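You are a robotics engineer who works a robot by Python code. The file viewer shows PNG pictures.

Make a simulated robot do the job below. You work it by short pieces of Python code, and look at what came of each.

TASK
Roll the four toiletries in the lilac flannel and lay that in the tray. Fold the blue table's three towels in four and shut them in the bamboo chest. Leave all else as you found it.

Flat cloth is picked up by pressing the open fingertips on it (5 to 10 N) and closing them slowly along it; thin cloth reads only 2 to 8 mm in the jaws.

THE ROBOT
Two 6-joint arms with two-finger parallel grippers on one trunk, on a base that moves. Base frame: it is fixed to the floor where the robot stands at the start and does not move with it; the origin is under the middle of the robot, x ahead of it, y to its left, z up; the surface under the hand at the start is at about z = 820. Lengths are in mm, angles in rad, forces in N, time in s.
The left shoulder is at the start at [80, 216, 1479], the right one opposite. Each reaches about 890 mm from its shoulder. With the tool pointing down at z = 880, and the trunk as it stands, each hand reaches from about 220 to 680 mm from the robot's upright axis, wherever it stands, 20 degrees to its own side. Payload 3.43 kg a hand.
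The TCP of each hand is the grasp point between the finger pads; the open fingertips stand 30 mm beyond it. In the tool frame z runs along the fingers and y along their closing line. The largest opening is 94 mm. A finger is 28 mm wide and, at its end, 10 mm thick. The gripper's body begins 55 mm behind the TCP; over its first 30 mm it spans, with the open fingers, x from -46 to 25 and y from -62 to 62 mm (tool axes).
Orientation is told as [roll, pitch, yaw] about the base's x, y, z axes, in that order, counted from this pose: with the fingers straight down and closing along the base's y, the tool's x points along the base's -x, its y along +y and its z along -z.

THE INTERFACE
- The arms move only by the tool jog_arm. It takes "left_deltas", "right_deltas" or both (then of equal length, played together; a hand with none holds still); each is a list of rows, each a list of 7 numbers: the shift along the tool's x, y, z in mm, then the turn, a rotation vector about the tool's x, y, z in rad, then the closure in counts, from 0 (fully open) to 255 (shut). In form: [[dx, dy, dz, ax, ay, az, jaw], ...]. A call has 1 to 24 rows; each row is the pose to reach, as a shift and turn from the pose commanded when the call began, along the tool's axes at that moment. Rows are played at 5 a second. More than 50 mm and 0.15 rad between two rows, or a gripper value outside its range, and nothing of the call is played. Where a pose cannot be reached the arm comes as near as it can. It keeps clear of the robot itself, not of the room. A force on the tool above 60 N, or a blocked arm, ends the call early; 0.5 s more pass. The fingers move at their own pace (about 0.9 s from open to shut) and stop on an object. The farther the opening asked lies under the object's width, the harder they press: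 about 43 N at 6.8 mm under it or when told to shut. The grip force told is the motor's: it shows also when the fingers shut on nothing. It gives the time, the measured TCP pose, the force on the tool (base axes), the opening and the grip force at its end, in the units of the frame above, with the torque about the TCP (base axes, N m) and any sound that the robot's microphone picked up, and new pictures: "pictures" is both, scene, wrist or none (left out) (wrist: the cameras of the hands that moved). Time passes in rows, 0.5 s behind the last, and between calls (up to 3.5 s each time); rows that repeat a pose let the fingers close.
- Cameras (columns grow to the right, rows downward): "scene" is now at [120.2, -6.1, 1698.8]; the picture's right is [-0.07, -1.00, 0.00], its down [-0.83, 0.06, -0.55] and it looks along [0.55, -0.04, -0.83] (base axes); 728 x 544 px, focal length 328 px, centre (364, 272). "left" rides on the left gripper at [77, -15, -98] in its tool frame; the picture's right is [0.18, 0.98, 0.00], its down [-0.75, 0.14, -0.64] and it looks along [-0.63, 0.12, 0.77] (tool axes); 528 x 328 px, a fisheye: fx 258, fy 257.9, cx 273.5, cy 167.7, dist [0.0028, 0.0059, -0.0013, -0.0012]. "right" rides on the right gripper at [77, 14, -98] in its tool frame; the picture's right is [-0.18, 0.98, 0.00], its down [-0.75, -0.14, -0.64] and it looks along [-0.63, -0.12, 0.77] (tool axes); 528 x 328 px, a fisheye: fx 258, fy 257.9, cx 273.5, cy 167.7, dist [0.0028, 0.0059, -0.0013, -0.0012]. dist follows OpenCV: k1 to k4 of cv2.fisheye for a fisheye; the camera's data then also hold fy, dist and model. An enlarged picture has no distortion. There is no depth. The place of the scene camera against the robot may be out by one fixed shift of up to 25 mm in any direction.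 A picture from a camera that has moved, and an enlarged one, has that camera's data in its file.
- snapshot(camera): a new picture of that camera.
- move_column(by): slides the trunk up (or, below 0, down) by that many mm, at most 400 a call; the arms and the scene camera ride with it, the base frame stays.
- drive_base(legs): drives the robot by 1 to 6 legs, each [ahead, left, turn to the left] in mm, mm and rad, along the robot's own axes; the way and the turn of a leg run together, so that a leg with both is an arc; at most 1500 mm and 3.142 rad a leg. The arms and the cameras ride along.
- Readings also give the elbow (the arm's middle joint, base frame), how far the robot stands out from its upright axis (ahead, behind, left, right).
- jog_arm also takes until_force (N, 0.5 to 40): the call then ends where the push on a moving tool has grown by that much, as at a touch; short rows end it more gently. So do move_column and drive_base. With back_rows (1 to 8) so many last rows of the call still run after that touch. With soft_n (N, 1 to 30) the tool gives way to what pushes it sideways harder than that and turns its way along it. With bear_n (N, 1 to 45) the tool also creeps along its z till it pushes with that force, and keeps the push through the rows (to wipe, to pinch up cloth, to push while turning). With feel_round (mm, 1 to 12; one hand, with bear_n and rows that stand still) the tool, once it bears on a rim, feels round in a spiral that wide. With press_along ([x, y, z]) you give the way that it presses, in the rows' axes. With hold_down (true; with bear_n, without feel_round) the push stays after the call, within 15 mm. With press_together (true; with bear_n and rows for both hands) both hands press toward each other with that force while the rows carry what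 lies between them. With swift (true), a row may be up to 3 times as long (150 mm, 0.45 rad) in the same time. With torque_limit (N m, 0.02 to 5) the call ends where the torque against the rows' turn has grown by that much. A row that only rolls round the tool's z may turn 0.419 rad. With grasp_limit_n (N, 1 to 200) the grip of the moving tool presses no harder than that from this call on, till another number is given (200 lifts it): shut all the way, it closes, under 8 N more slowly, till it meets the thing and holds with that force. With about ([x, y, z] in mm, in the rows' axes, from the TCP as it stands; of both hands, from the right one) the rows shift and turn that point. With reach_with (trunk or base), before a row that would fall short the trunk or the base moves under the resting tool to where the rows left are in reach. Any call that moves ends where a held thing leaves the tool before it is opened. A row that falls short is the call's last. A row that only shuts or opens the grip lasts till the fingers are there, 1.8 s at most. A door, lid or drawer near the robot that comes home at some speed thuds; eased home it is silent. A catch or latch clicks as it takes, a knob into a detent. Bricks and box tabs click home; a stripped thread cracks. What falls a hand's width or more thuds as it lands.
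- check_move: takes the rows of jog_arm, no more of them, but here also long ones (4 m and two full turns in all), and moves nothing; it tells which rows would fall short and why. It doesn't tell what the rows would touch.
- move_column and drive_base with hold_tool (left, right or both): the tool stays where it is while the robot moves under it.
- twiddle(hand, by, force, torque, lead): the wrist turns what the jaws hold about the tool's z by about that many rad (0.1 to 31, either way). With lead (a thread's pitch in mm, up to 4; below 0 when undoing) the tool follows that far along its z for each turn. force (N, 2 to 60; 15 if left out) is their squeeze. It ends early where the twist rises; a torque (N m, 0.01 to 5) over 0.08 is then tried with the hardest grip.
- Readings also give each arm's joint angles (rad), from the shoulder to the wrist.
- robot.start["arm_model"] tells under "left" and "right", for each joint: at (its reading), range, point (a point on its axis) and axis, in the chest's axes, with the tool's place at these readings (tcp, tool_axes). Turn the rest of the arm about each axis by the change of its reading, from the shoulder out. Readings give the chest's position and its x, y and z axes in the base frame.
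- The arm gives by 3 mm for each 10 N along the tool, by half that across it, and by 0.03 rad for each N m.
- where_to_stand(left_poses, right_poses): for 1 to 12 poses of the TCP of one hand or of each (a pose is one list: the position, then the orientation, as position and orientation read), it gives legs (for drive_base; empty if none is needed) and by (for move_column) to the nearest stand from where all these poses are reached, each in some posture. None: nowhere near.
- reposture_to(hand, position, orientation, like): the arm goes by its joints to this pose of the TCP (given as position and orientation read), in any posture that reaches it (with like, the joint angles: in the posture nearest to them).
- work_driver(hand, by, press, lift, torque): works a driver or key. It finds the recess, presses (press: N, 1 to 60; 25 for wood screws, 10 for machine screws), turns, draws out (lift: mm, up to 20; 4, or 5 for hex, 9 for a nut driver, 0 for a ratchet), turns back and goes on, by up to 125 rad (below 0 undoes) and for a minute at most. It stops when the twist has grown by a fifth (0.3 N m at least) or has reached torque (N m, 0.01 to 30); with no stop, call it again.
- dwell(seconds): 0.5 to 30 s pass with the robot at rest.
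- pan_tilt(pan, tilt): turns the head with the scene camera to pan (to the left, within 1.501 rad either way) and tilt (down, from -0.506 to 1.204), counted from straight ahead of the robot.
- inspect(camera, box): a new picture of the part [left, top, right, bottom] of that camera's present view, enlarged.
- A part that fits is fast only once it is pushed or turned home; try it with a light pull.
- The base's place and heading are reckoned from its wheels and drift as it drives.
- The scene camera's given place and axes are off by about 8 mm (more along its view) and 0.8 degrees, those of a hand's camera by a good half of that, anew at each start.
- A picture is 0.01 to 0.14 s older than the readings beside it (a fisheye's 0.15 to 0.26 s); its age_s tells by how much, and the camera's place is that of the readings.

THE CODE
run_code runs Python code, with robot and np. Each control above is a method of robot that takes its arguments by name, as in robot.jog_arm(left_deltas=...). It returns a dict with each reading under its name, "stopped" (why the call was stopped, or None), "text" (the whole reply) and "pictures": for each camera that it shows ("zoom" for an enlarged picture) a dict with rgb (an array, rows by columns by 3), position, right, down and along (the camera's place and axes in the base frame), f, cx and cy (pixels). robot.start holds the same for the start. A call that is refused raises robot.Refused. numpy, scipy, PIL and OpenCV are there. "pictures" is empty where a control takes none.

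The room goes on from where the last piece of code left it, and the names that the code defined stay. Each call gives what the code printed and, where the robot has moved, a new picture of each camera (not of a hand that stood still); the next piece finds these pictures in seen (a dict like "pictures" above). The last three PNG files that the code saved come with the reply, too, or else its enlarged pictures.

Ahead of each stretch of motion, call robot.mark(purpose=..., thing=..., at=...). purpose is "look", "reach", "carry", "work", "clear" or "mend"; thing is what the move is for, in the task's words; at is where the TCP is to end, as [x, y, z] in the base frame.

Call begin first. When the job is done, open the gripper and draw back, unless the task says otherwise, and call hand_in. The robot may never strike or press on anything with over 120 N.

Request:
begin()

```text
The code runs in /workdir/runs/start0.
t: 0.0
left_position: [516.1, 153.4, 1029.2]
left_orientation: [-0.002, 0.0, -0.002]
left_contact_force: [0.0, 0.0, 0.0]
left_torque: [0.0, 0.0, 0.0]
left_width: 93.9
left_grip_force: 0.0
left_joint angles: [-0.141, 0.278, 0.0, 1.709, 0.002, -1.986, 0.141]
left_elbow: [213.0, 197.0, 1140.0]
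right_position: [433.7, -230.0, 971.5]
right_orientation: [0.0, 0.0, 0.0]
right_contact_force: [0.0, 0.0, 0.0]
right_torque: [0.0, 0.0, 0.0]
right_width: 93.9
right_grip_force: 0.1
right_joint angles: [0.04, 0.007, 0.0, 1.869, 0.0, -1.876, -0.04]
right_elbow: [120.0, -217.0, 1117.0]
trunk travel left (down, up): [-810.0, 30.0]
robot x, y, heading: [0.9, 1.8, -0.001]
stands out: [560.0, 330.0, 300.0, 300.0]
chest position: [0.3, 0.0, 1478.6]
chest axes: [[1.0, 0.0, -0.0002], [0.0, 1.0, 0.0], [0.0002, 0.0, 1.0]]
head pan, tilt: [-0.066, 0.986]
at 0 s; pictures: scene, right, left
```

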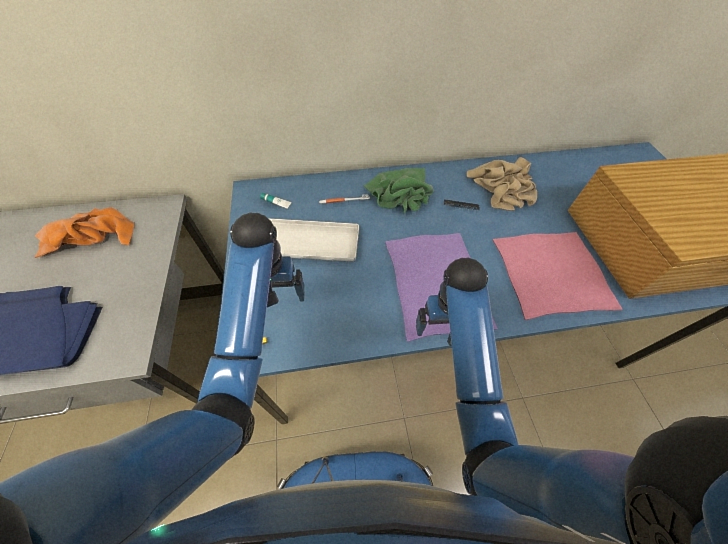

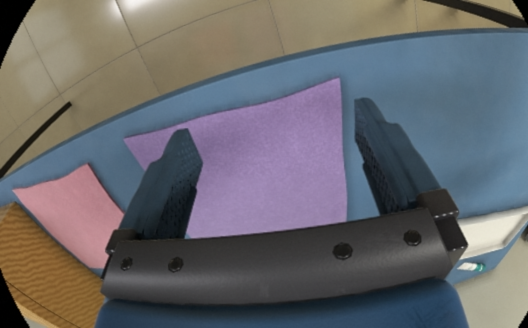

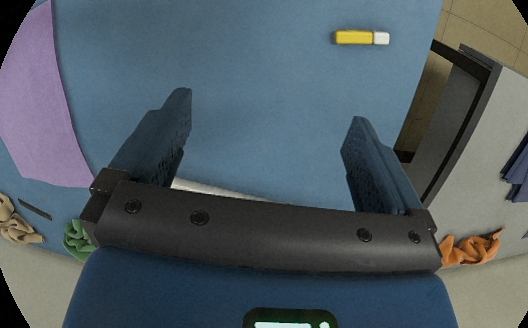

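```python
import json
print(robot.start.keys())
for k,v in robot.start['pictures'].items():
    print(k,{a:(b if a!='rgb' else b.shape) for a,b in v.items()})
print(robot.start['arm_model'])
from PIL import Image
def save(p,name): Image.fromarray(np.asarray(p['rgb']).astype(np.uint8)).save(name)
r=robot.inspect(camera='scene',box=[220,140,420,290]); save(r['pictures']['zoom'],'z1.png'); z1=r['pictures']['zoom']
print({a:(b if a!='rgb' else b.shape) for a,b in z1.items()})
r=robot.inspect(camera='scene',box=[360,130,600,310]); save(r['pictures']['zoom'],'z2.png'); z2=r['pictures']['zoom']
r=robot.inspect(camera='scene',box=[488,130,728,330]); save(r['pictures']['zoom'],'z3.png'); z3=r['pictures']['zoom']
```

```text
dict_keys(['stopped', 'text', 't', 'left_position', 'left_orientation', 'left_contact_force', 'left_torque', 'left_width', 'left_grip_force', 'left_joint angles', 'left_elbow', 'right_position', 'right_orientation', 'right_contact_force', 'right_torque', 'right_width', 'right_grip_force', 'right_joint angles', 'right_elbow', 'trunk travel left (down, up)', 'robot x, y, heading', 'stands out', 'chest position', 'chest axes', 'head pan, tilt', 'pictures', 'arm_model'])
scene {'position': array([ 120.2,   -6.1, 1698.8]), 'right': array([-0.0669, -0.9978,  0.    ]), 'down': array([-0.8323,  0.0558, -0.5514]), 'along': array([ 0.5502, -0.0369, -0.8342]), 'f': 327.6, 'cx': 364.0, 'cy': 272.0, 'age_s': 0.037, 'rgb': (544, 728, 3)}
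right {'position': array([ 357.2, -215.4, 1069.1]), 'right': array([1.842e-01, 9.829e-01, 5.000e-04]), 'down': array([ 0.7533, -0.1415,  0.6424]), 'along': array([ 0.6314, -0.118 , -0.7664]), 'f': 258.0, 'cx': 273.5, 'cy': 167.7, 'fy': 257.9, 'dist': array([ 0.0028,  0.0059, -0.0013, -0.0012]), 'model': 'fisheye', 'age_s': 0.233, 'rgb': (328, 528, 3)}
left {'position': array([ 439.2,  139.1, 1127.1]), 'right': array([-1.836e-01,  9.830e-01, -7.000e-04]), 'down': array([0.7534, 0.1412, 0.6423]), 'along': array([ 0.6314,  0.1174, -0.7664]), 'f': 258.0, 'cx': 273.5, 'cy': 167.7, 'fy': 257.9, 'dist': array([ 0.0028,  0.0059, -0.0013, -0.0012]), 'model': 'fisheye', 'age_s': 0.199, 'rgb': (328, 528, 3)}
{'left': {'at': [-0.14137, 0.27681, 0.0, 1.70885, 0.00105, -1.98549, 0.14067], 'range': [[-1.8675, 1.8675], [-1.15192, 2.16421], [0.0, 0.0], [0.03491, 2.56563], [-2.86234, 2.86234], [-2.00713, 2.00713], [-3.00197, 3.00197]], 'point': [[79.7, 215.7, 102.1], [79.7, 215.7, 0.2], [109.1, 211.5, -104.4], [213.1, 196.7, -338.3], [319.9, 181.5, -331.1], [515.6, 153.6, -244.0], [515.6, 153.6, -314.0]], 'axis': [[-0.0002, 0.0, 1.0], [-0.1409, -0.99, 0.0], [0.0, 0.0, 0.0], [-0.1409, -0.99, 0.0], [-0.9059, 0.1289, -0.4034], [-0.1413, -0.99, 0.0009], [-0.0004, 0.0009, 1.0]], 'slides': [False, False, False, False, False, False, False], 'tcp': [515.6, 153.4, -449.0], 'tool_axes': [[-1.0, 0.001, -0.0004], [0.001, 1.0, -0.0009], [0.0004, -0.0009, -1.0]]}, 'right': {'at': [0.04084, 0.00768, 0.0, 1.86855, 0.00017, -1.87588, -0.03997], 'range': [[-1.8675, 1.8675], [-1.15192, 2.16421], [0.0, 0.0], [0.03491, 2.56563], [-2.86234, 2.86234], [-2.00713, 2.00713], [-3.00197, 3.00197]], 'point': [[79.7, -215.6, 102.1], [79.7, -215.6, 0.2], [80.5, -215.6, -108.5], [119.5, -217.2, -361.9], [227.5, -221.6,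 -366.6], [433.2, -230.0, -301.7], [433.3, -230.0, -371.7]], 'axis': [[0.0002, 0.0, -1.0], [-0.0408, -0.9992, 0.0], [0.0, 0.0, 0.0], [-0.0408, -0.9992, 0.0], [0.9529, -0.0389, 0.3008], [-0.0407, -0.9992, -0.0002], [0.0004, 0.0002, -1.0]], 'slides': [False, False, False, False, False, False, False], 'tcp': [433.3, -230.0, -506.7], 'tool_axes': [[-1.0, 0.0008, -0.0004], [0.0008, 1.0, 0.0002], [0.0004, 0.0002, -1.0]]}}
{'position': array([ 120.2,   -6.1, 1698.8]), 'right': array([-0.0669, -0.9978,  0.    ]), 'down': array([-0.8323,  0.0558, -0.5514]), 'along': array([ 0.5502, -0.0369, -0.8342]), 'f': 1188.2, 'cx': 523.6, 'cy': 478.7, 'age_s': 0.037, 'rgb': (544, 728, 3)}
at 0 s; pictures: z1.png, z2.png, z3.png
```

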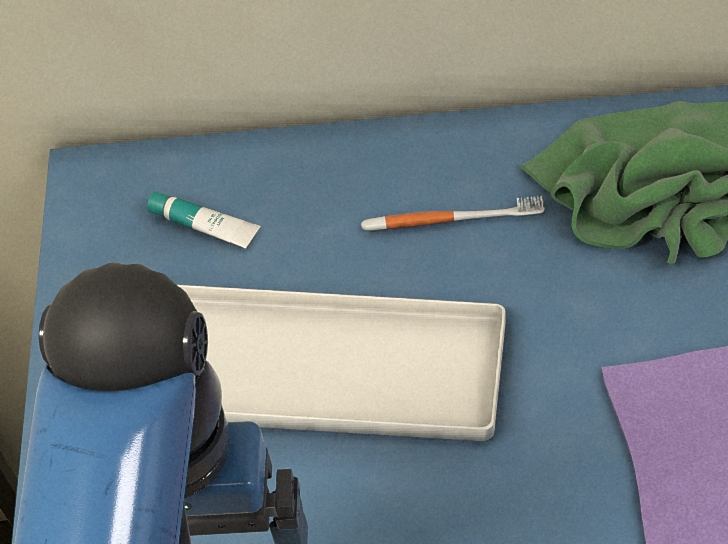

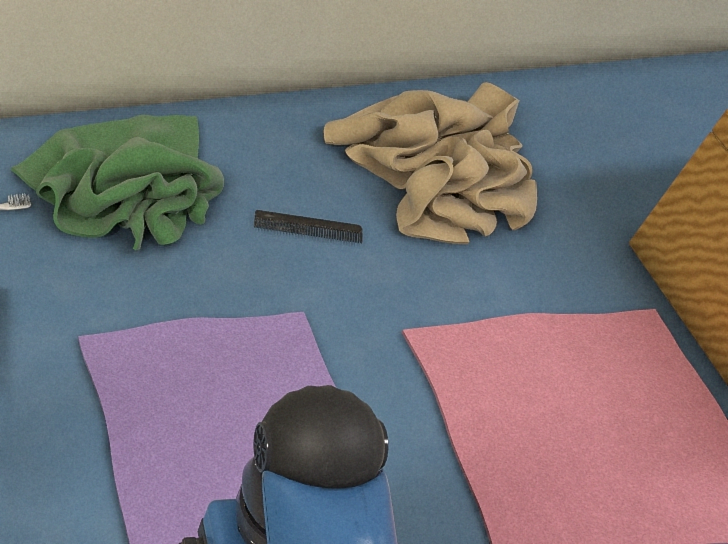

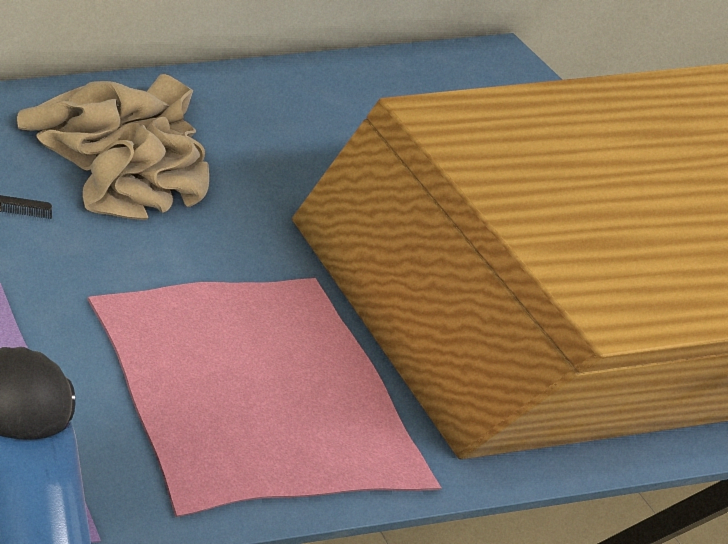

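```python
import cv2
from scipy.spatial.transform import Rotation as Rot
def ray(p,u,v):
    if p.get('model')=='fisheye':
        K=np.array([[p['f'],0,p['cx']],[0,p['fy'],p['cy']],[0,0,1.]])
        xy=cv2.fisheye.undistortPoints(np.array([[[u,v]]],float),K,np.array(p['dist'],float))[0,0]
    else:
        xy=np.array([(u-p['cx'])/p['f'],(v-p['cy'])/p['f']])
    d=np.array(p['right'])*xy[0]+np.array(p['down'])*xy[1]+np.array(p['along'])
    return d/np.linalg.norm(d)
def hit(p,u,v,z=820):
    d=ray(p,u,v); o=np.array(p['position'],float)
    return o+d*(z-o[2])/d[2]
def proj(p,X):
    X=np.atleast_2d(np.array(X,float))-np.array(p['position'])
    c=np.stack([X@p['right'],X@p['down'],X@p['along']],1)
    if p.get('model')=='fisheye':
        r=np.hypot(c[:,0],c[:,1]); th=np.arctan2(r,c[:,2]); k=p['dist']
        td=th*(1+k[0]*th**2+k[1]*th**4+k[2]*th**6+k[3]*th**8)
        s=td/np.maximum(r,1e-9)
        return np.stack([p['f']*s*c[:,0]+p['cx'],p['fy']*s*c[:,1]+p['cy']],1)
    return np.stack([p['f']*c[:,0]/c[:,2]+p['cx'],p['f']*c[:,1]/c[:,2]+p['cy']],1)
def tri(obs):
    A=np.zeros((3,3));b=np.zeros(3)
    for p,u,v in obs:
        d=ray(p,u,v);M=np.eye(3)-np.outer(d,d);A+=M;b+=M@np.array(p['position'])
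    X=np.linalg.solve(A,b)
    return X,[np.round(proj(p,X)[0]-[u,v],1) for p,u,v in obs]
def topview(p,x0,x1,y0,y1,z=820,s=1.0,grid=50,name=None):
    # image: up = +x, left=+y
    xs=np.arange(x1,x0,-1/s);ys=np.arange(y1,y0,-1/s)
    XX,YY=np.meshgrid(xs,ys,indexing='ij')
    P=np.stack([XX.ravel(),YY.ravel(),np.full(XX.size,z)],1)
    uv=proj(p,P).astype(np.float32)
    beh=((P-np.array(p['position']))@p['along'])<0
    if p.get('model')!='fisheye': uv[beh]=-100
    im=cv2.remap(np.asarray(p['rgb']).astype(np.uint8),uv[:,0].reshape(XX.shape),uv[:,1].reshape(XX.shape),cv2.INTER_CUBIC)
    im=np.ascontiguousarray(im)
    if grid:
        ov=im.copy()
        for x in np.arange(np.ceil(x0/grid)*grid,x1,grid):
            r=int(round((x1-x)*s));cv2.line(ov,(0,r),(im.shape[1],r),(255,255,255),1)
        for y in np.arange(np.ceil(y0/grid)*grid,y1,grid):
            c=int(round((y1-y)*s));cv2.line(ov,(c,0),(c,im.shape[0]),(255,255,255),1)
        im=cv2.addWeighted(ov,0.25,im,0.75,0)
        for x in np.arange(np.ceil(x0/grid)*grid,x1,grid):
            r=int(round((x1-x)*s));cv2.putText(im,str(int(x)),(2,r-2),cv2.FONT_HERSHEY_SIMPLEX,0.4,(255,255,0),1)
        for y in np.arange(np.ceil(y0/grid)*grid,y1,grid):
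            c=int(round((y1-y)*s));cv2.putText(im,str(int(y)),(c+2,12),cv2.FONT_HERSHEY_SIMPLEX,0.4,(255,255,0),1)
    if name: Image.fromarray(im).save(name)
    return im
S0=robot.start['pictures']
topview(S0['scene'],250,1050,-1100,500,s=0.9,grid=100,name='t0.png')
robot.mark(purpose='look',thing='bamboo chest',at=[433.7,-230,971.5])
r=robot.pan_tilt(pan=-0.95,tilt=0.75)
S1=r['pictures']['scene']
print(r['text'])
```

```text
t: 1.6
left_position: [516.0, 153.4, 1029.2]
left_orientation: [0.0, 0.0, -0.002]
left_contact_force: [0.0, -0.1, 0.1]
left_torque: [0.02, 0.0, 0.0]
left_width: 93.9
left_grip_force: 0.0
left_joint angles: [-0.141, 0.278, 0.0, 1.709, 0.002, -1.986, 0.141]
left_elbow: [213.0, 197.0, 1140.0]
right_position: [433.7, -230.1, 971.5]
right_orientation: [0.0, 0.0, 0.0]
right_contact_force: [-0.2, -0.3, -0.2]
right_torque: [0.06, -0.03, 0.01]
right_width: 93.9
right_grip_force: 0.0
right_joint angles: [0.04, 0.007, 0.0, 1.869, 0.0, -1.876, -0.04]
right_elbow: [120.0, -217.0, 1117.0]
trunk travel left (down, up): [-810.0, 30.0]
robot x, y, heading: [0.9, 1.8, -0.001]
stands out: [560.0, 330.0, 300.0, 300.0]
chest position: [0.3, -0.1, 1478.6]
chest axes: [[1.0, 0.0, -0.0002], [0.0, 1.0, 0.0], [0.0002, 0.0, 1.0]]
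head pan, tilt: [-0.948, 0.749]
at 2 s; pictures: scene, t0.png
```

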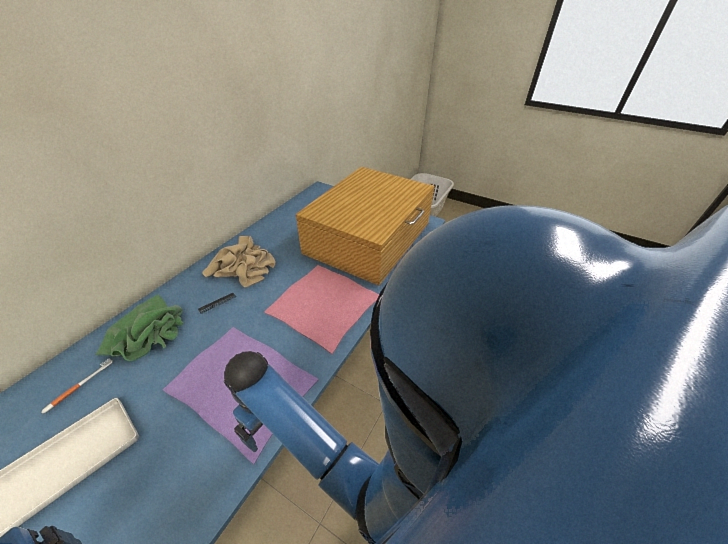

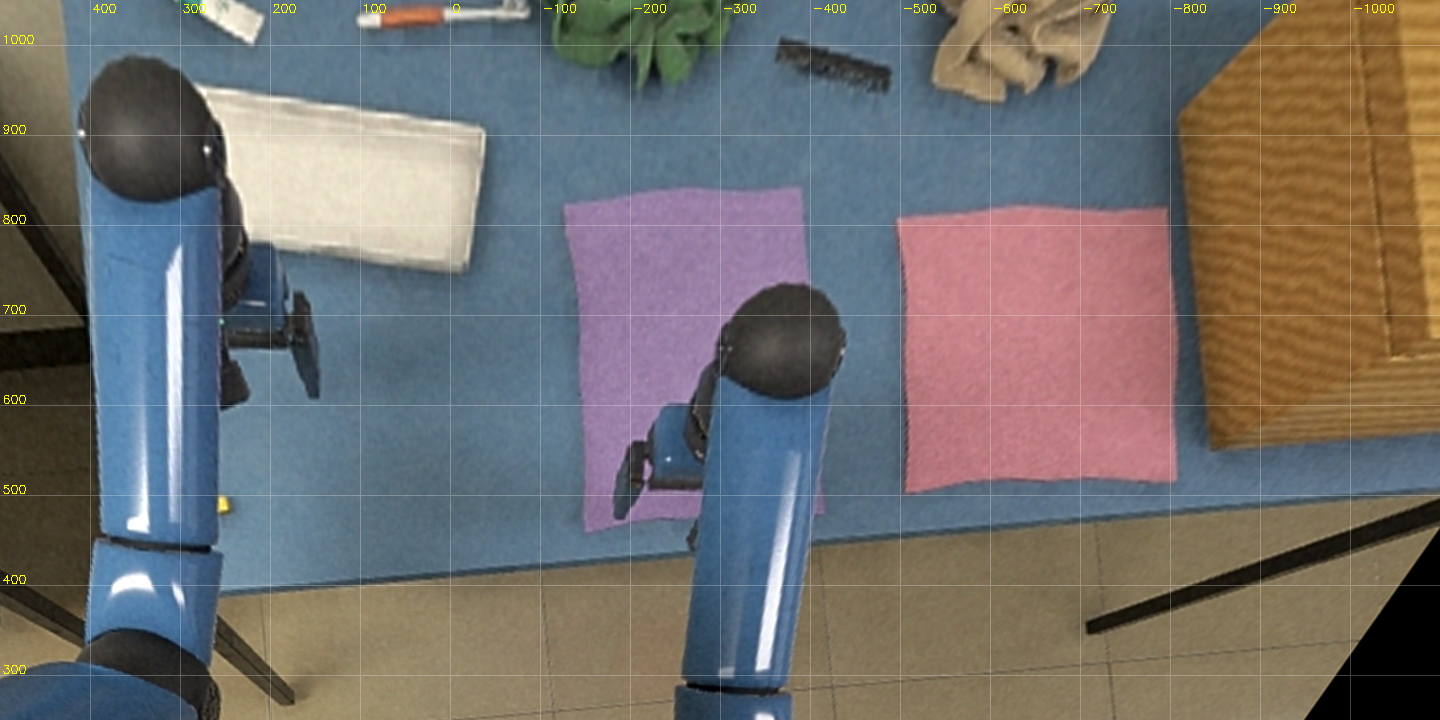

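```python
def zoom(cam,box,name=None):
    r=robot.inspect(camera=cam,box=[int(b) for b in box]); p=r['pictures']['zoom']
    if name: save(p,name)
    return p
zc=zoom('scene',[285,155,465,290],'z1.png')
zh=zoom('scene',[375,175,465,245],'z2.png')
a=topview(S0['scene'],250,1250,-1100,500,s=0.6,grid=100)
b=topview(S1,250,1250,-1700,100,s=0.6,grid=100)
im=np.zeros((1200,1080,3),np.uint8); im[:600,:a.shape[1]]=a[:600]; im[600:,:b.shape[1]]=b[:600,:1080]
Image.fromarray(im).save('t0.png')
# lilac corners
print(tri([(S0['scene'],406,341),(S0['right'],340,78)]))
print(tri([(S0['scene'],406,341),(S0['right'],340,78),(S1,255,463)]))
print(hit(S0['right'],340,78),hit(S0['scene'],406,341),hit(S1,255,463))
print(hit(S0['right'],124,137),hit(S1,318,380))
print(hit(S0['left'],335,37),hit(S0['left'],389,39), hit(S0['scene'],267,340))
print(hit(S0['left'],94,187), hit(S0['scene'],386,241),hit(S1,163,389))
```

```text
(array([ 476.32587358, -155.10726874,  773.3458963 ]), [array([0. , 0.2]), array([0. , 0.4])])
(array([ 479.46190733, -155.16518141,  778.99677195]), [array([ 0.1, -1.5]), array([1.2, 4.4]), array([2.8, 2.8])])
[ 457.02259462 -164.63505915  820.        ] [ 458.94664513 -147.64784501  820.        ] [ 473.0501639  -152.51178411  820.        ]
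[ 476.52805136 -432.68315906  820.        ] [ 494.88744612 -412.17525991  820.        ]
[481.51743897 220.41498672 820.        ] [463.66755906 287.50846562 820.        ] [488.19654847 244.13322586 820.        ]
[ 808.7074188  -160.01063161  820.        ] [ 821.94543373 -128.79983835  820.        ] [ 843.91047263 -126.65911231  820.        ]
at 2 s; pictures: z1.png, z2.png, t0.png
```

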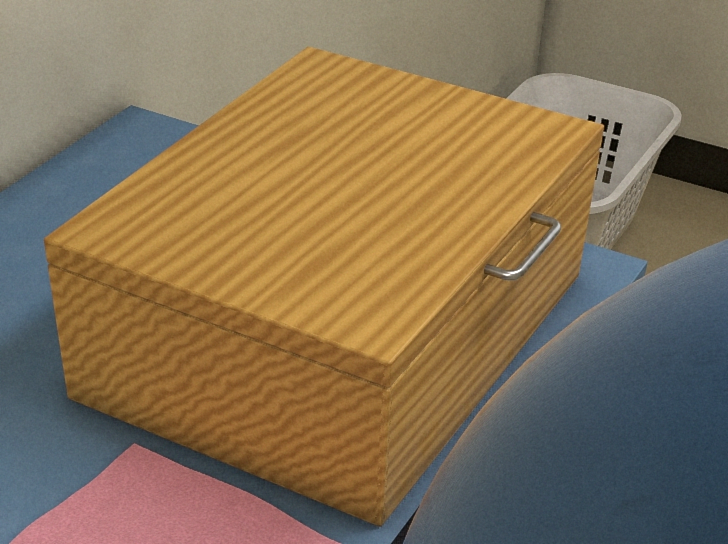

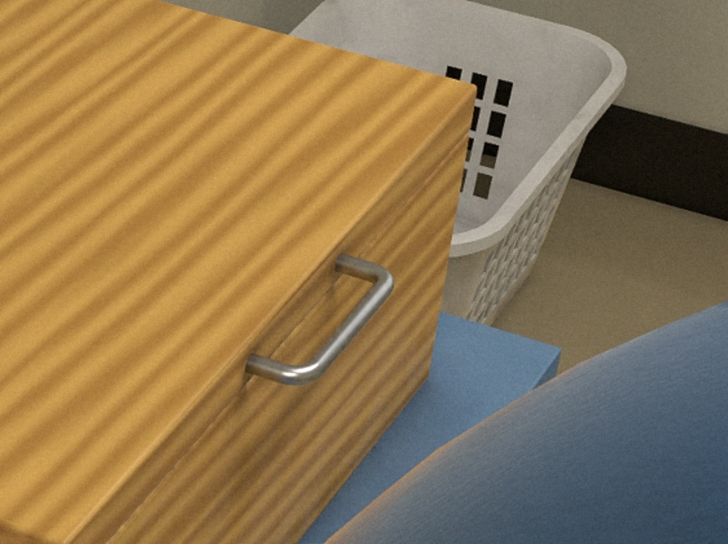

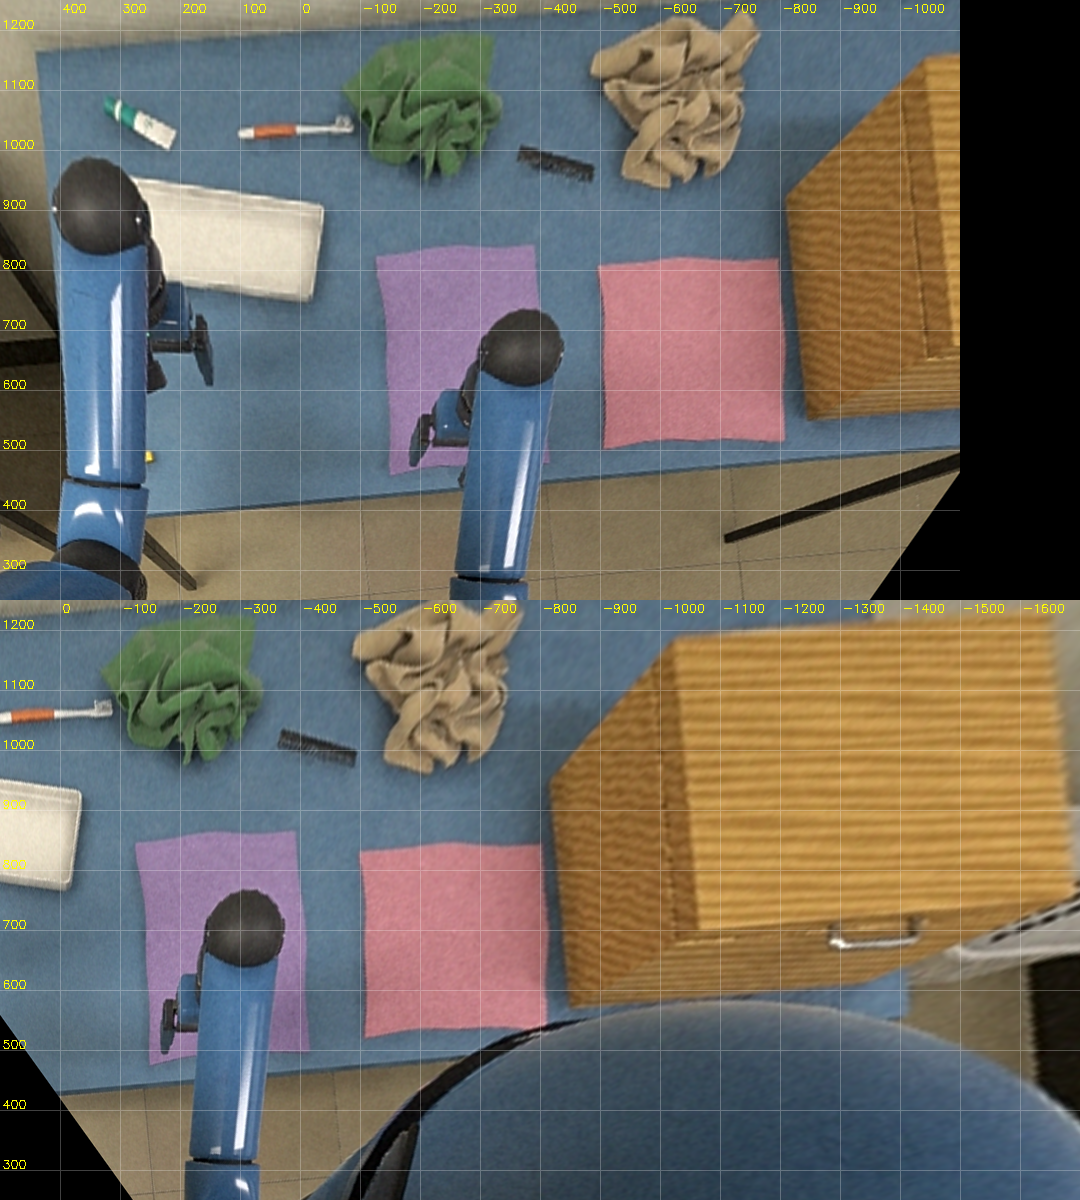

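```python
zA=zoom('scene',[150,255,400,475],'z1.png')
zR=zoom('right',[0,30,400,300],'z2.png')
zL=zoom('left',[0,0,420,260],'z3.png')
for z in (zA,zR,zL): print({a:(b if a!='rgb' else b.shape) for a,b in z.items()})
```

```text
{'position': array([  93.8,  -88.6, 1722.5]), 'right': array([-8.125e-01, -5.829e-01,  1.000e-04]), 'down': array([-0.3971,  0.5533, -0.7322]), 'along': array([ 0.4268, -0.595 , -0.6811]), 'f': 810.2, 'cx': 584.1, 'cy': 42.0, 'age_s': 0.034, 'rgb': (544, 728, 3)}
{'position': array([ 357.2, -215.4, 1069.1]), 'right': array([1.842e-01, 9.829e-01, 5.000e-04]), 'down': array([ 0.7533, -0.1416,  0.6424]), 'along': array([ 0.6315, -0.118 , -0.7664]), 'f': 123.1, 'cx': 263.8, 'cy': 263.8, 'age_s': 0.231, 'rgb': (528, 528, 3)}
{'position': array([ 439.2,  139.1, 1127.1]), 'right': array([-1.837e-01,  9.830e-01, -6.000e-04]), 'down': array([0.7534, 0.1412, 0.6423]), 'along': array([ 0.6314,  0.1175, -0.7664]), 'f': 181.6, 'cx': 389.2, 'cy': 389.2, 'age_s': 0.196, 'rgb': (528, 528, 3)}
at 2 s; pictures: z1.png, z2.png, z3.png
```

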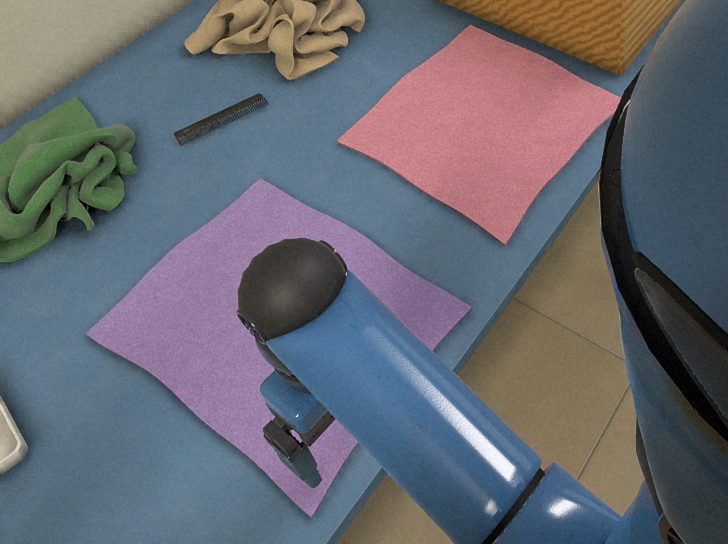

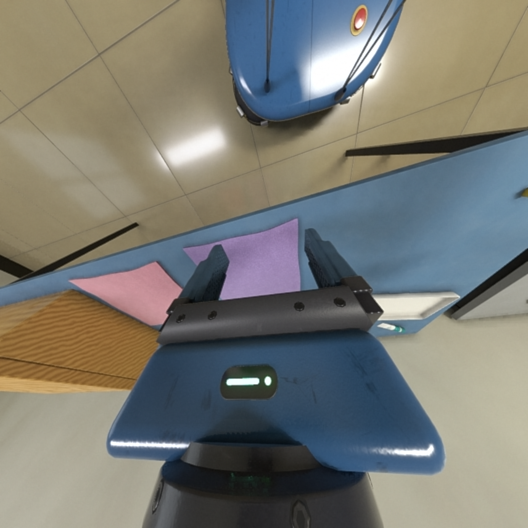

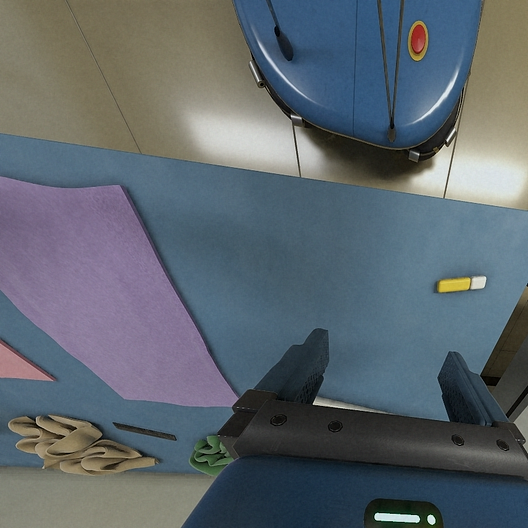

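```python
from scipy.optimize import least_squares
CAL={'scene':np.zeros(9),'left':np.zeros(9),'right':np.zeros(9)}  # rotvec(cam), t(cam), shift(robot)
def camname(p): return p.get('cam')
def corr(p,cam,c=None,heading=0.0):
    c=CAL[cam] if c is None else c
    R=np.stack([p['right'],p['down'],p['along']],1).astype(float)
    R2=R@Rot.from_rotvec(c[:3]).as_matrix()
    q=dict(p); q['right'],q['down'],q['along']=R2[:,0],R2[:,1],R2[:,2]
    q['position']=np.array(p['position'],float)+R@c[3:6]+Rot.from_euler('z',heading).as_matrix()@c[6:9]
    return q
OBS=[]
def add(p,cam,d,sig=1.0):
    for k,(u,v) in d.items(): OBS.append((p,cam,k,u,v,sig))
add(zA,'scene',dict(LFL=(86,334),LFR=(261,178),LNR=(471,308),LNL=(311,518),PFL=(337,141),PFR=(471,25),PNL=(505,244)))
add(z2,'scene',dict(LFL=(79,337),LFR=(304,312),PFL=(403,329),PFR=(656,309)))
add(z3,'scene',dict(PFL=(88,297),PFR=(317,278),PNL=(176,516),PNR=(441,489)))
add(S0['scene'],'scene',dict(LNL=(406,341)))
add(zL,'left',dict(LNL=(120,185),LFR=(127,399),PFL=(55,380)))
add(zR,'right',dict(LNL=(299,218),LNR=(183,249),PNL=(157,262),PNR=(69,281)))
add(S0['right'],'right',dict(LNL=(340,78),LNR=(124,137),PNL=(89,165),PNR=(13,190)))
def BA(OBS,zprior={},verbose=True,z0=822,zs=10):
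    names=sorted(set(o[2] for o in OBS)); cams=['scene','left','right']
    X0=[]
    for n in names:
        o=[o for o in OBS if o[2]==n][0]; X0.append(hit(o[0],o[3],o[4],zprior.get(n,(820,))[0]))
    x0=np.concatenate([np.zeros(27),[z0],np.ravel(X0)])
    def f(x):
        c={k:x[9*i:9*i+9] for i,k in enumerate(cams)}; zt=x[27]; P=x[28:].reshape(-1,3); r=[]
        for p,cam,n,u,v,s in OBS:
            r+=list((proj(corr(p,cam,c[cam],p.get('hd',0)),P[names.index(n)])[0]-[u,v])/s)
        for i,n in enumerate(names):
            if n in zprior: r.append((P[i,2]-zprior[n][0])/zprior[n][1])
            else: r.append((P[i,2]-zt)/1.5)
        r.append((zt-z0)/zs)
        r+=list(c['scene']/np.array([.01,.01,.01,5,5,8,12,12,12]))
        for k in ('left','right'): r+=list(c[k]/np.array([.006,.006,.006,3,3,4,.01,.01,.01]))
        return np.array(r)
    s=least_squares(f,x0,x_scale=np.concatenate([np.tile([.01]*3+[5]*6,3),np.ones(len(x0)-27)*5]))
    x=s.x
    if verbose:
        for i,k in enumerate(cams): print(k,np.round(x[9*i:9*i+3],4),np.round(x[9*i+3:9*i+9],1))
        print('zt',x[27]); r=f(x)
        print([(o[2],o[1][0],np.round(r[2*i:2*i+2],1).tolist()) for i,o in enumerate(OBS)])
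        for i,n in enumerate(names): print(n,np.round(x[28+3*i:31+3*i],1))
    return {k:x[9*i:9*i+9] for i,k in enumerate(cams)},{n:x[28+3*i:31+3*i] for i,n in enumerate(names)}
c,P=BA(OBS)
```

```text
scene [ 0.0051  0.0072 -0.0089] [ 4.8 -0.7  3.1 -5.5 -4.6 -7.7]
left [-0.0042 -0.0003 -0.0042] [ 0.3  1.2 -0.1  0.   0.   0. ]
right [ 0.0008 -0.0009  0.0007] [-0.3 -0.7  0.4 -0.  -0.  -0. ]
zt 825.4759419676474
[('LFL', 's', [0.6, -0.0]), ('LFR', 's', [-0.3, 0.3]), ('LNR', 's', [0.9, 0.4]), ('LNL', 's', [-0.5, -0.2]), ('PFL', 's', [-0.1, -0.0]), ('PFR', 's', [0.0, -0.8]), ('PNL', 's', [-0.3, 0.4]), ('LFL', 's', [-0.5, -0.3]), ('LFR', 's', [-0.2, -0.4]), ('PFL', 's', [-0.0, 0.9]), ('PFR', 's', [0.2, 0.2]), ('PFL', 's', [0.5, -0.2]), ('PFR', 's', [-0.6, 0.2]), ('PNL', 's', [0.2, -0.7]), ('PNR', 's', [-0.0, -0.1]), ('LNL', 's', [0.8, 0.4]), ('LNL', 'l', [0.2, -0.2]), ('LFR', 'l', [-0.9, -0.2]), ('PFL', 'l', [0.6, 0.8]), ('LNL', 'r', [-1.1, -0.0]), ('LNR', 'r', [0.3, -1.0]), ('PNL', 'r', [-0.1, -0.1]), ('PNR', 'r', [0.2, -0.4]), ('LNL', 'r', [0.5, -0.3]), ('LNR', 'r', [0.5, 1.4]), ('PNL', 'r', [-0.5, -0.6]), ('PNR', 'r', [-0.4, 0.2])]
LFL [ 812.2 -142.3  825.6]
LFR [ 835.8 -404.2  824.3]
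LNL [ 453.7 -165.8  825.7]
LNR [ 474.7 -427.8  825.7]
PFL [ 801.4 -509.5  826.3]
PFR [ 816.2 -811.5  825.5]
PNL [ 500.1 -519.   825.3]
PNR [ 514.1 -820.   825.5]
at 2 s; pictures: none, as the robot has not moved
```

```python
CAL.update(c)
def H(p,cam,u,v,z=820,hd=0): return np.round(hit(corr(p,cam,heading=hd),u,v,z),1)
print('paste cap',H(z1,'scene',150,201,832),'tail',H(z1,'scene',254,237,824))
print('brush end',H(z1,'scene',362,225,827),'head',H(z1,'scene',544,209,826))
print('comb',H(z2,'scene',255,219,823),H(z2,'scene',362,234,823),H(zA,'scene',177,138,823),H(zA,'scene',265,99,823))
print('balm',H(S0['left'],'left',335,37,829),H(S0['left'],'left',389,39,829), H(zL,'left',438,286,829),H(zL,'left',486,282,829))
print('tray FR top',H(z1,'scene',507,306,845),'NR top',H(z1,'scene',493,430,845),'NR bottom',H(z1,'scene',491,441,820))
print('tray edges',H(z1,'scene',185,286,845),H(z1,'scene',228,414,845), 'from right cam',H(zR,'right',460,294,845))
print('table FL',H(z1,'scene',50,149),'FR',H(z3,'scene',513,34),H(zc,'scene',131,105),'NR',H(zc,'scene',646,261))
print('front edge',H(S0['scene'],'scene',262,374),H(S0['scene'],'scene',700,308), H(zL,'left',0,134),H(zL,'left',527,211))
print('left edge',H(S0['left'],'left',441,10),H(S0['left'],'left',397,150))
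print('chest bottom',H(zc,'scene',68,398),H(zc,'scene',382,525),H(zc,'scene',580,277),H(z3,'scene',293,216),H(z3,'scene',463,458))
for z in (990,1000,1010):
  print(z,'chest top',H(zc,'scene',45,241,z),H(zc,'scene',390,366,z),H(zc,'scene',602,126,z),H(zc,'scene',310,47,z))
print('handle',H(zh,'scene',248,363,988),H(zh,'scene',337,265,988),H(zh,'scene',305,375,988),H(zh,'scene',387,281,988))
zb=zoom('left',[320,15,410,60],'z1.png')
topview(corr(S0['scene'],'scene'),250,1250,-1100,700,s=0.8,grid=100,name='t0.png')
zB=zoom('scene',[0,330,200,544],'z2.png')
```

```text
paste cap [1050.2  298.6  832. ] tail [1001.3  191.5  824. ]
brush end [1009.5   82.6  827. ] head [1024.  -103.9  826. ]
comb [ 987.4 -378.4  823. ] [ 955.2 -503.9  823. ] [ 991.4 -380.5  823. ] [ 953.1 -503.3  823. ]
balm [482.3 218.2 829. ] [464.7 283.4 829. ] [481.8 218.7 829. ] [464.1 284.5 829. ]
tray FR top [876.  -57.4 845. ] NR top [731.9 -37.1 845. ] NR bottom [738.  -35.3 820. ]
tray edges [917.9 247.9 845. ] [762.4 195.8 845. ] from right cam [764.2 302.4 845. ]
table FL [1148.9  418.4  820. ] FR [ 1309.4 -1358.4   820. ] [ 1310.2 -1358.5   820. ] NR [  545.2 -1433.7   820. ]
front edge [388.6 226.6 820. ] [  508.8 -1063.6   820. ] [ 436.4 -266.1  820. ] [386.5 298.2 820. ]
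left edge [401.5 345.  820. ] [622.4 373.1 820. ]
chest bottom [ 925.6 -827.1  820. ] [ 551.7 -866.1  820. ] [  593.8 -1354.9   820. ] [ 930.6 -831.8  820. ] [ 553.  -869.8  820. ]
990 chest top [ 954.7 -853.5  990. ] [ 568.1 -890.1  990. ] [  617.7 -1401.7   990. ] [ 1001.7 -1366.1   990. ]
1000 chest top [ 942.7 -843.1 1000. ] [ 561.5 -879.2 1000. ] [  610.3 -1383.6  1000. ] [  989.1 -1348.6  1000. ]
1010 chest top [ 930.7 -832.6 1010. ] [ 554.8 -868.2 1010. ] [  603.  -1365.6  1010. ] [  976.4 -1331.   1010. ]
handle [  579.3 -1075.7   988. ] [  588.3 -1184.4   988. ] [  550.8 -1083.6   988. ] [  559.3 -1186.3   988. ]
at 2 s; pictures: z1.png, t0.png, z2.png
```

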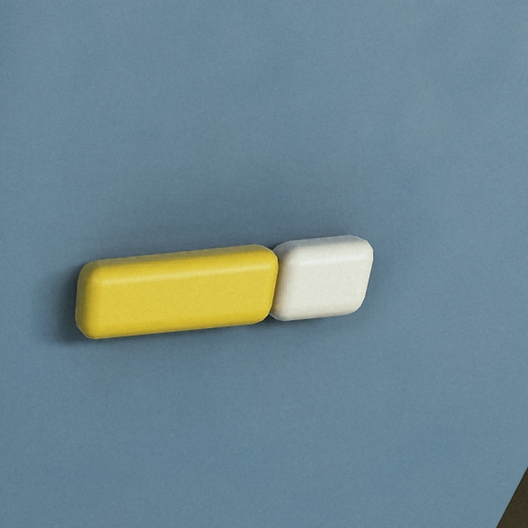

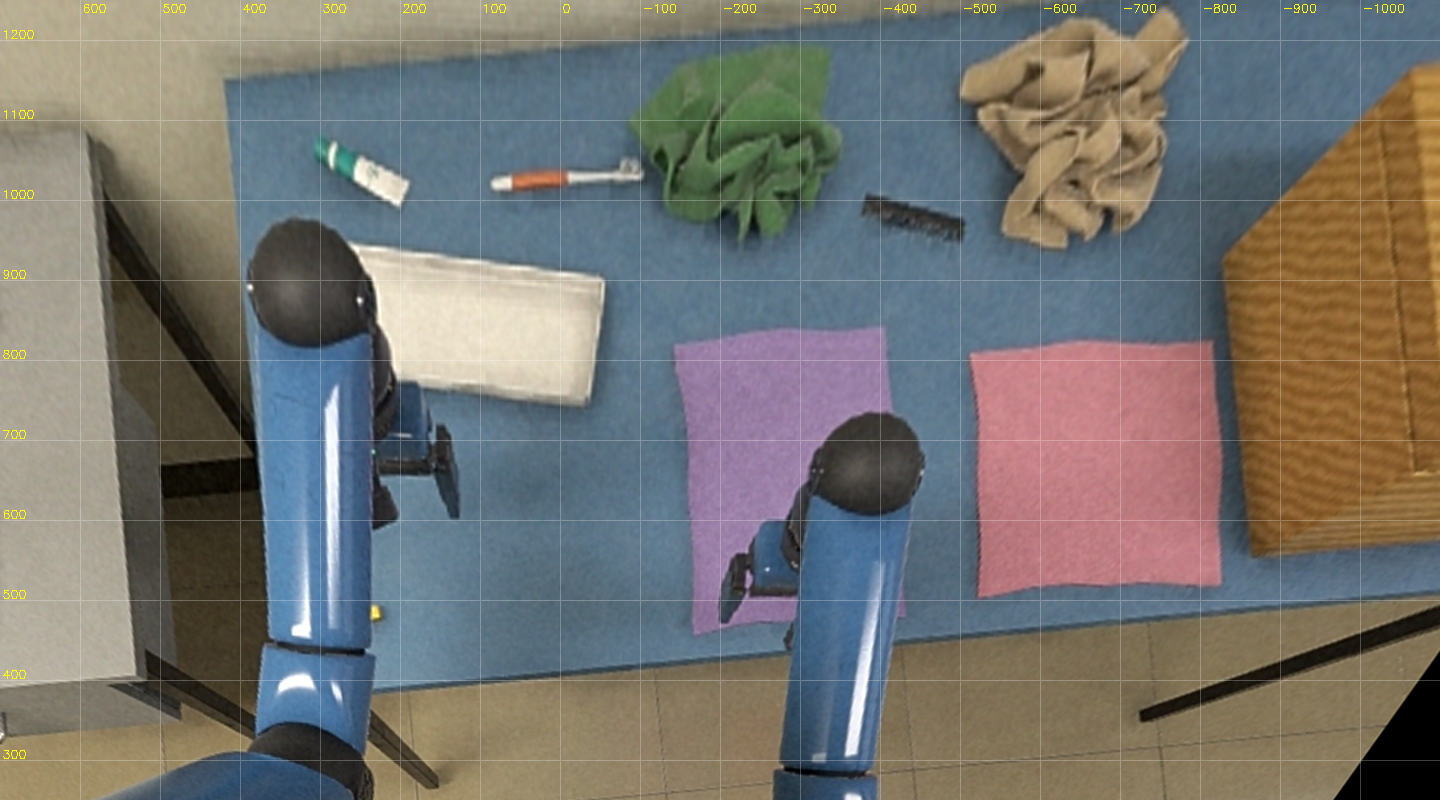

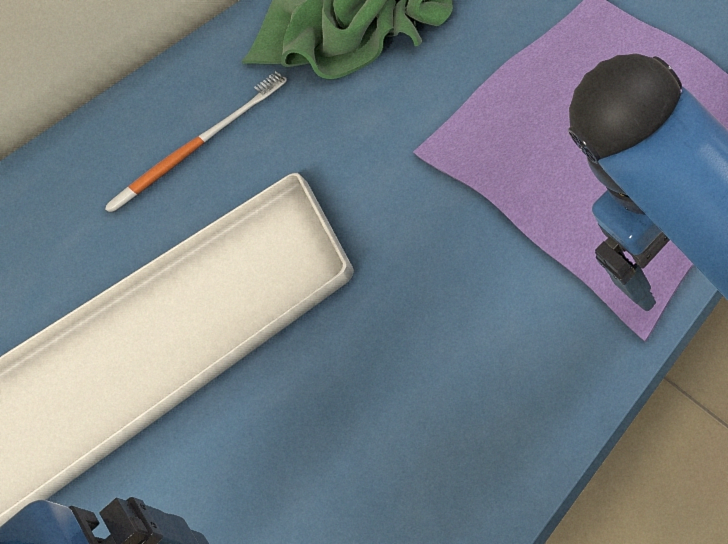

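```python
AM=robot.start['arm_model']
R0=np.diag([-1.,1,-1])
def Rori(o): return Rot.from_euler('xyz',o).as_matrix()@R0
def oriR(R): return Rot.from_matrix(R@R0).as_euler('xyz')
def Rz(a): return Rot.from_euler('z',a).as_matrix()
def Ry(a): return Rot.from_euler('y',a).as_matrix()
def Rx(a): return Rot.from_euler('x',a).as_matrix()
def rod(a,t):
    K=np.array([[0,-a[2],a[1]],[a[2],0,-a[0]],[-a[1],a[0],0]]);return np.eye(3)+np.sin(t)*K+(1-np.cos(t))*K@K
for h in AM:
    m=AM[h]; m['ax']=[np.array(a)/max(np.linalg.norm(a),1e-9) for a in m['axis']]; m['pt']=np.array(m['point'],float)
    u,s,vt=np.linalg.svd(np.array(m['tool_axes']).T); m['Rt']=u@vt
    m['lo']=np.array(m['range'])[:,0]; m['hi']=np.array(m['range'])[:,1]
JJ=[0,1,3,4,5,6]
def fk(h,q,full=False):
    m=AM[h];R=np.eye(3);t=np.zeros(3);pts=[];axs=[]
    for j in JJ:
        pts.append(R@m['pt'][j]+t);axs.append(R@m['ax'][j])
        Rj=rod(m['ax'][j],q[j]-m['at'][j]);tj=m['pt'][j]-Rj@m['pt'][j]
        t=R@tj+t;R=R@Rj
    p=R@np.array(m['tcp'])+t;Rt=R@m['Rt']
    return (p,Rt,np.array(pts),np.array(axs)) if full else (p,Rt)
def ik(h,p,R,q0,it=60):
    m=AM[h];q=np.array(q0,float)
    for i in range(it):
        pp,RR,pts,axs=fk(h,q,True)
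        e=np.concatenate([p-pp,200*Rot.from_matrix(R@RR.T).as_rotvec()])
        if np.linalg.norm(e)<0.2:break
        J=np.concatenate([np.cross(axs,pp-pts).T,200*axs.T])
        dq=np.linalg.solve(J.T@J+30*np.eye(6),J.T@e)
        dq*=min(1,0.4/np.abs(dq).max())
        q[JJ]+=dq;q=np.clip(q,m['lo'],m['hi'])
    return q,np.linalg.norm(e)
def tochest(p,R,stand):
    x,y,hd,zc=stand;Rc=Rz(hd)
    return Rc.T@(np.array(p,float)-[x,y,zc]),Rc.T@R
def reach(h,p,R,stand,q0=None):
    q0=AM[h]['at'] if q0 is None else q0
    pc,Rc=tochest(p,R,stand);q,e=ik(h,pc,Rc,q0)
    mg=np.minimum(q-AM[h]['lo'],AM[h]['hi']-q)[JJ].min()
    return e<1.0,q,mg
for zc in (1508,1479,1400,1330,1250):
  for tilt in (0.5,0.25,0,-0.35,-0.7,-0.95):
    out=[]
    for z in (850,1000,1150):
      ok=[x for x in range(60,960,20) if reach('right',[x,-216,z],Ry(tilt)@R0,(0,0,0,zc))[0]]
      out.append((min(ok),max(ok)) if ok else None)
    print(zc,tilt,out)
print('feet',H(S0['scene'],'scene',287,421,0),H(S0['scene'],'scene',618,365,0))
print('leg up', [H(S0['scene'],'scene',728,310,z) for z in (400,500,600,700)])
print('base',[H(S0['scene'],'scene',u,v,250) for u,v in ((280,487),(355,452),(432,483))], [H(zR,'right',u,v,280) for u,v in ((226,20),(405,5),(285,120),(360,20))])
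```

```text
1508 0.5 [(60, 460), (540, 580), (640, 640)]
1508 0.25 [(60, 520), (60, 640), (680, 680)]
1508 0 [(60, 580), (60, 680), (660, 740)]
1508 -0.35 [(60, 640), (140, 740), (360, 800)]
1508 -0.7 [(60, 660), (180, 780), (400, 860)]
1508 -0.95 [(60, 660), (180, 800), (380, 880)]
1479 0.5 [(60, 480), (580, 580), None]
1479 0.25 [(60, 560), (60, 640), (680, 700)]
1479 0 [(60, 600), (80, 700), (680, 740)]
1479 -0.35 [(60, 660), (140, 760), (560, 820)]
1479 -0.7 [(60, 700), (200, 800), (420, 860)]
1479 -0.95 [(60, 700), (200, 820), (420, 880)]
1400 0.5 [(60, 540), None, None]
1400 0.25 [(60, 600), (640, 680), None]
1400 0 [(60, 660), (600, 720), (720, 760)]
1400 -0.35 [(100, 720), (320, 800), (660, 820)]
1400 -0.7 [(140, 760), (340, 840), (480, 880)]
1400 -0.95 [(140, 760), (240, 860), (480, 900)]
1330 0.5 [(580, 580), None, None]
1330 0.25 [(60, 640), (680, 700), None]
1330 0 [(80, 700), (680, 740), (740, 760)]
1330 -0.35 [(140, 760), (540, 820), (720, 820)]
1330 -0.7 [(200, 800), (420, 860), (600, 880)]
1330 -0.95 [(200, 820), (420, 880), (520, 920)]
1250 0.5 [None, None, None]
1250 0.25 [(640, 680), None, None]
1250 0 [(600, 720), (720, 760), None]
1250 -0.35 [(320, 800), (660, 820), (760, 820)]
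1250 -0.7 [(340, 840), (480, 880), (680, 880)]
1250 -0.95 [(240, 860), (480, 900), (580, 920)]
feet [414.1 313.1   0. ] [  580.1 -1401.8     0. ]
leg up [array([  681.3, -1689.7,   400. ]), array([  637.5, -1559.9,   500. ]), array([  593.7, -1430. ,   600. ]), array([  549.9, -1300.1,   700. ])]
base [array([147.3, 275.1, 250. ]), array([242.8,  -4.5, 250. ]), array([ 124.1, -284. ,  250. ])] [array([   1.4, -269.2,  280. ]), array([ 80.7, 271.6, 280. ]), array([ 243.6, -102.9,  280. ]), array([ 79.4, 144.6, 280. ])]
at 2 s; pictures: none, as the robot has not moved
```

```python
w1=zoom('right',[0,0,528,328],'z1.png')
w2=zoom('left',[0,0,528,328],'z2.png')
print(w1['f'],w1['cx'],w1['cy'])
```

```text
123.1 263.8 263.8
at 2 s; pictures: z1.png, z2.png
```

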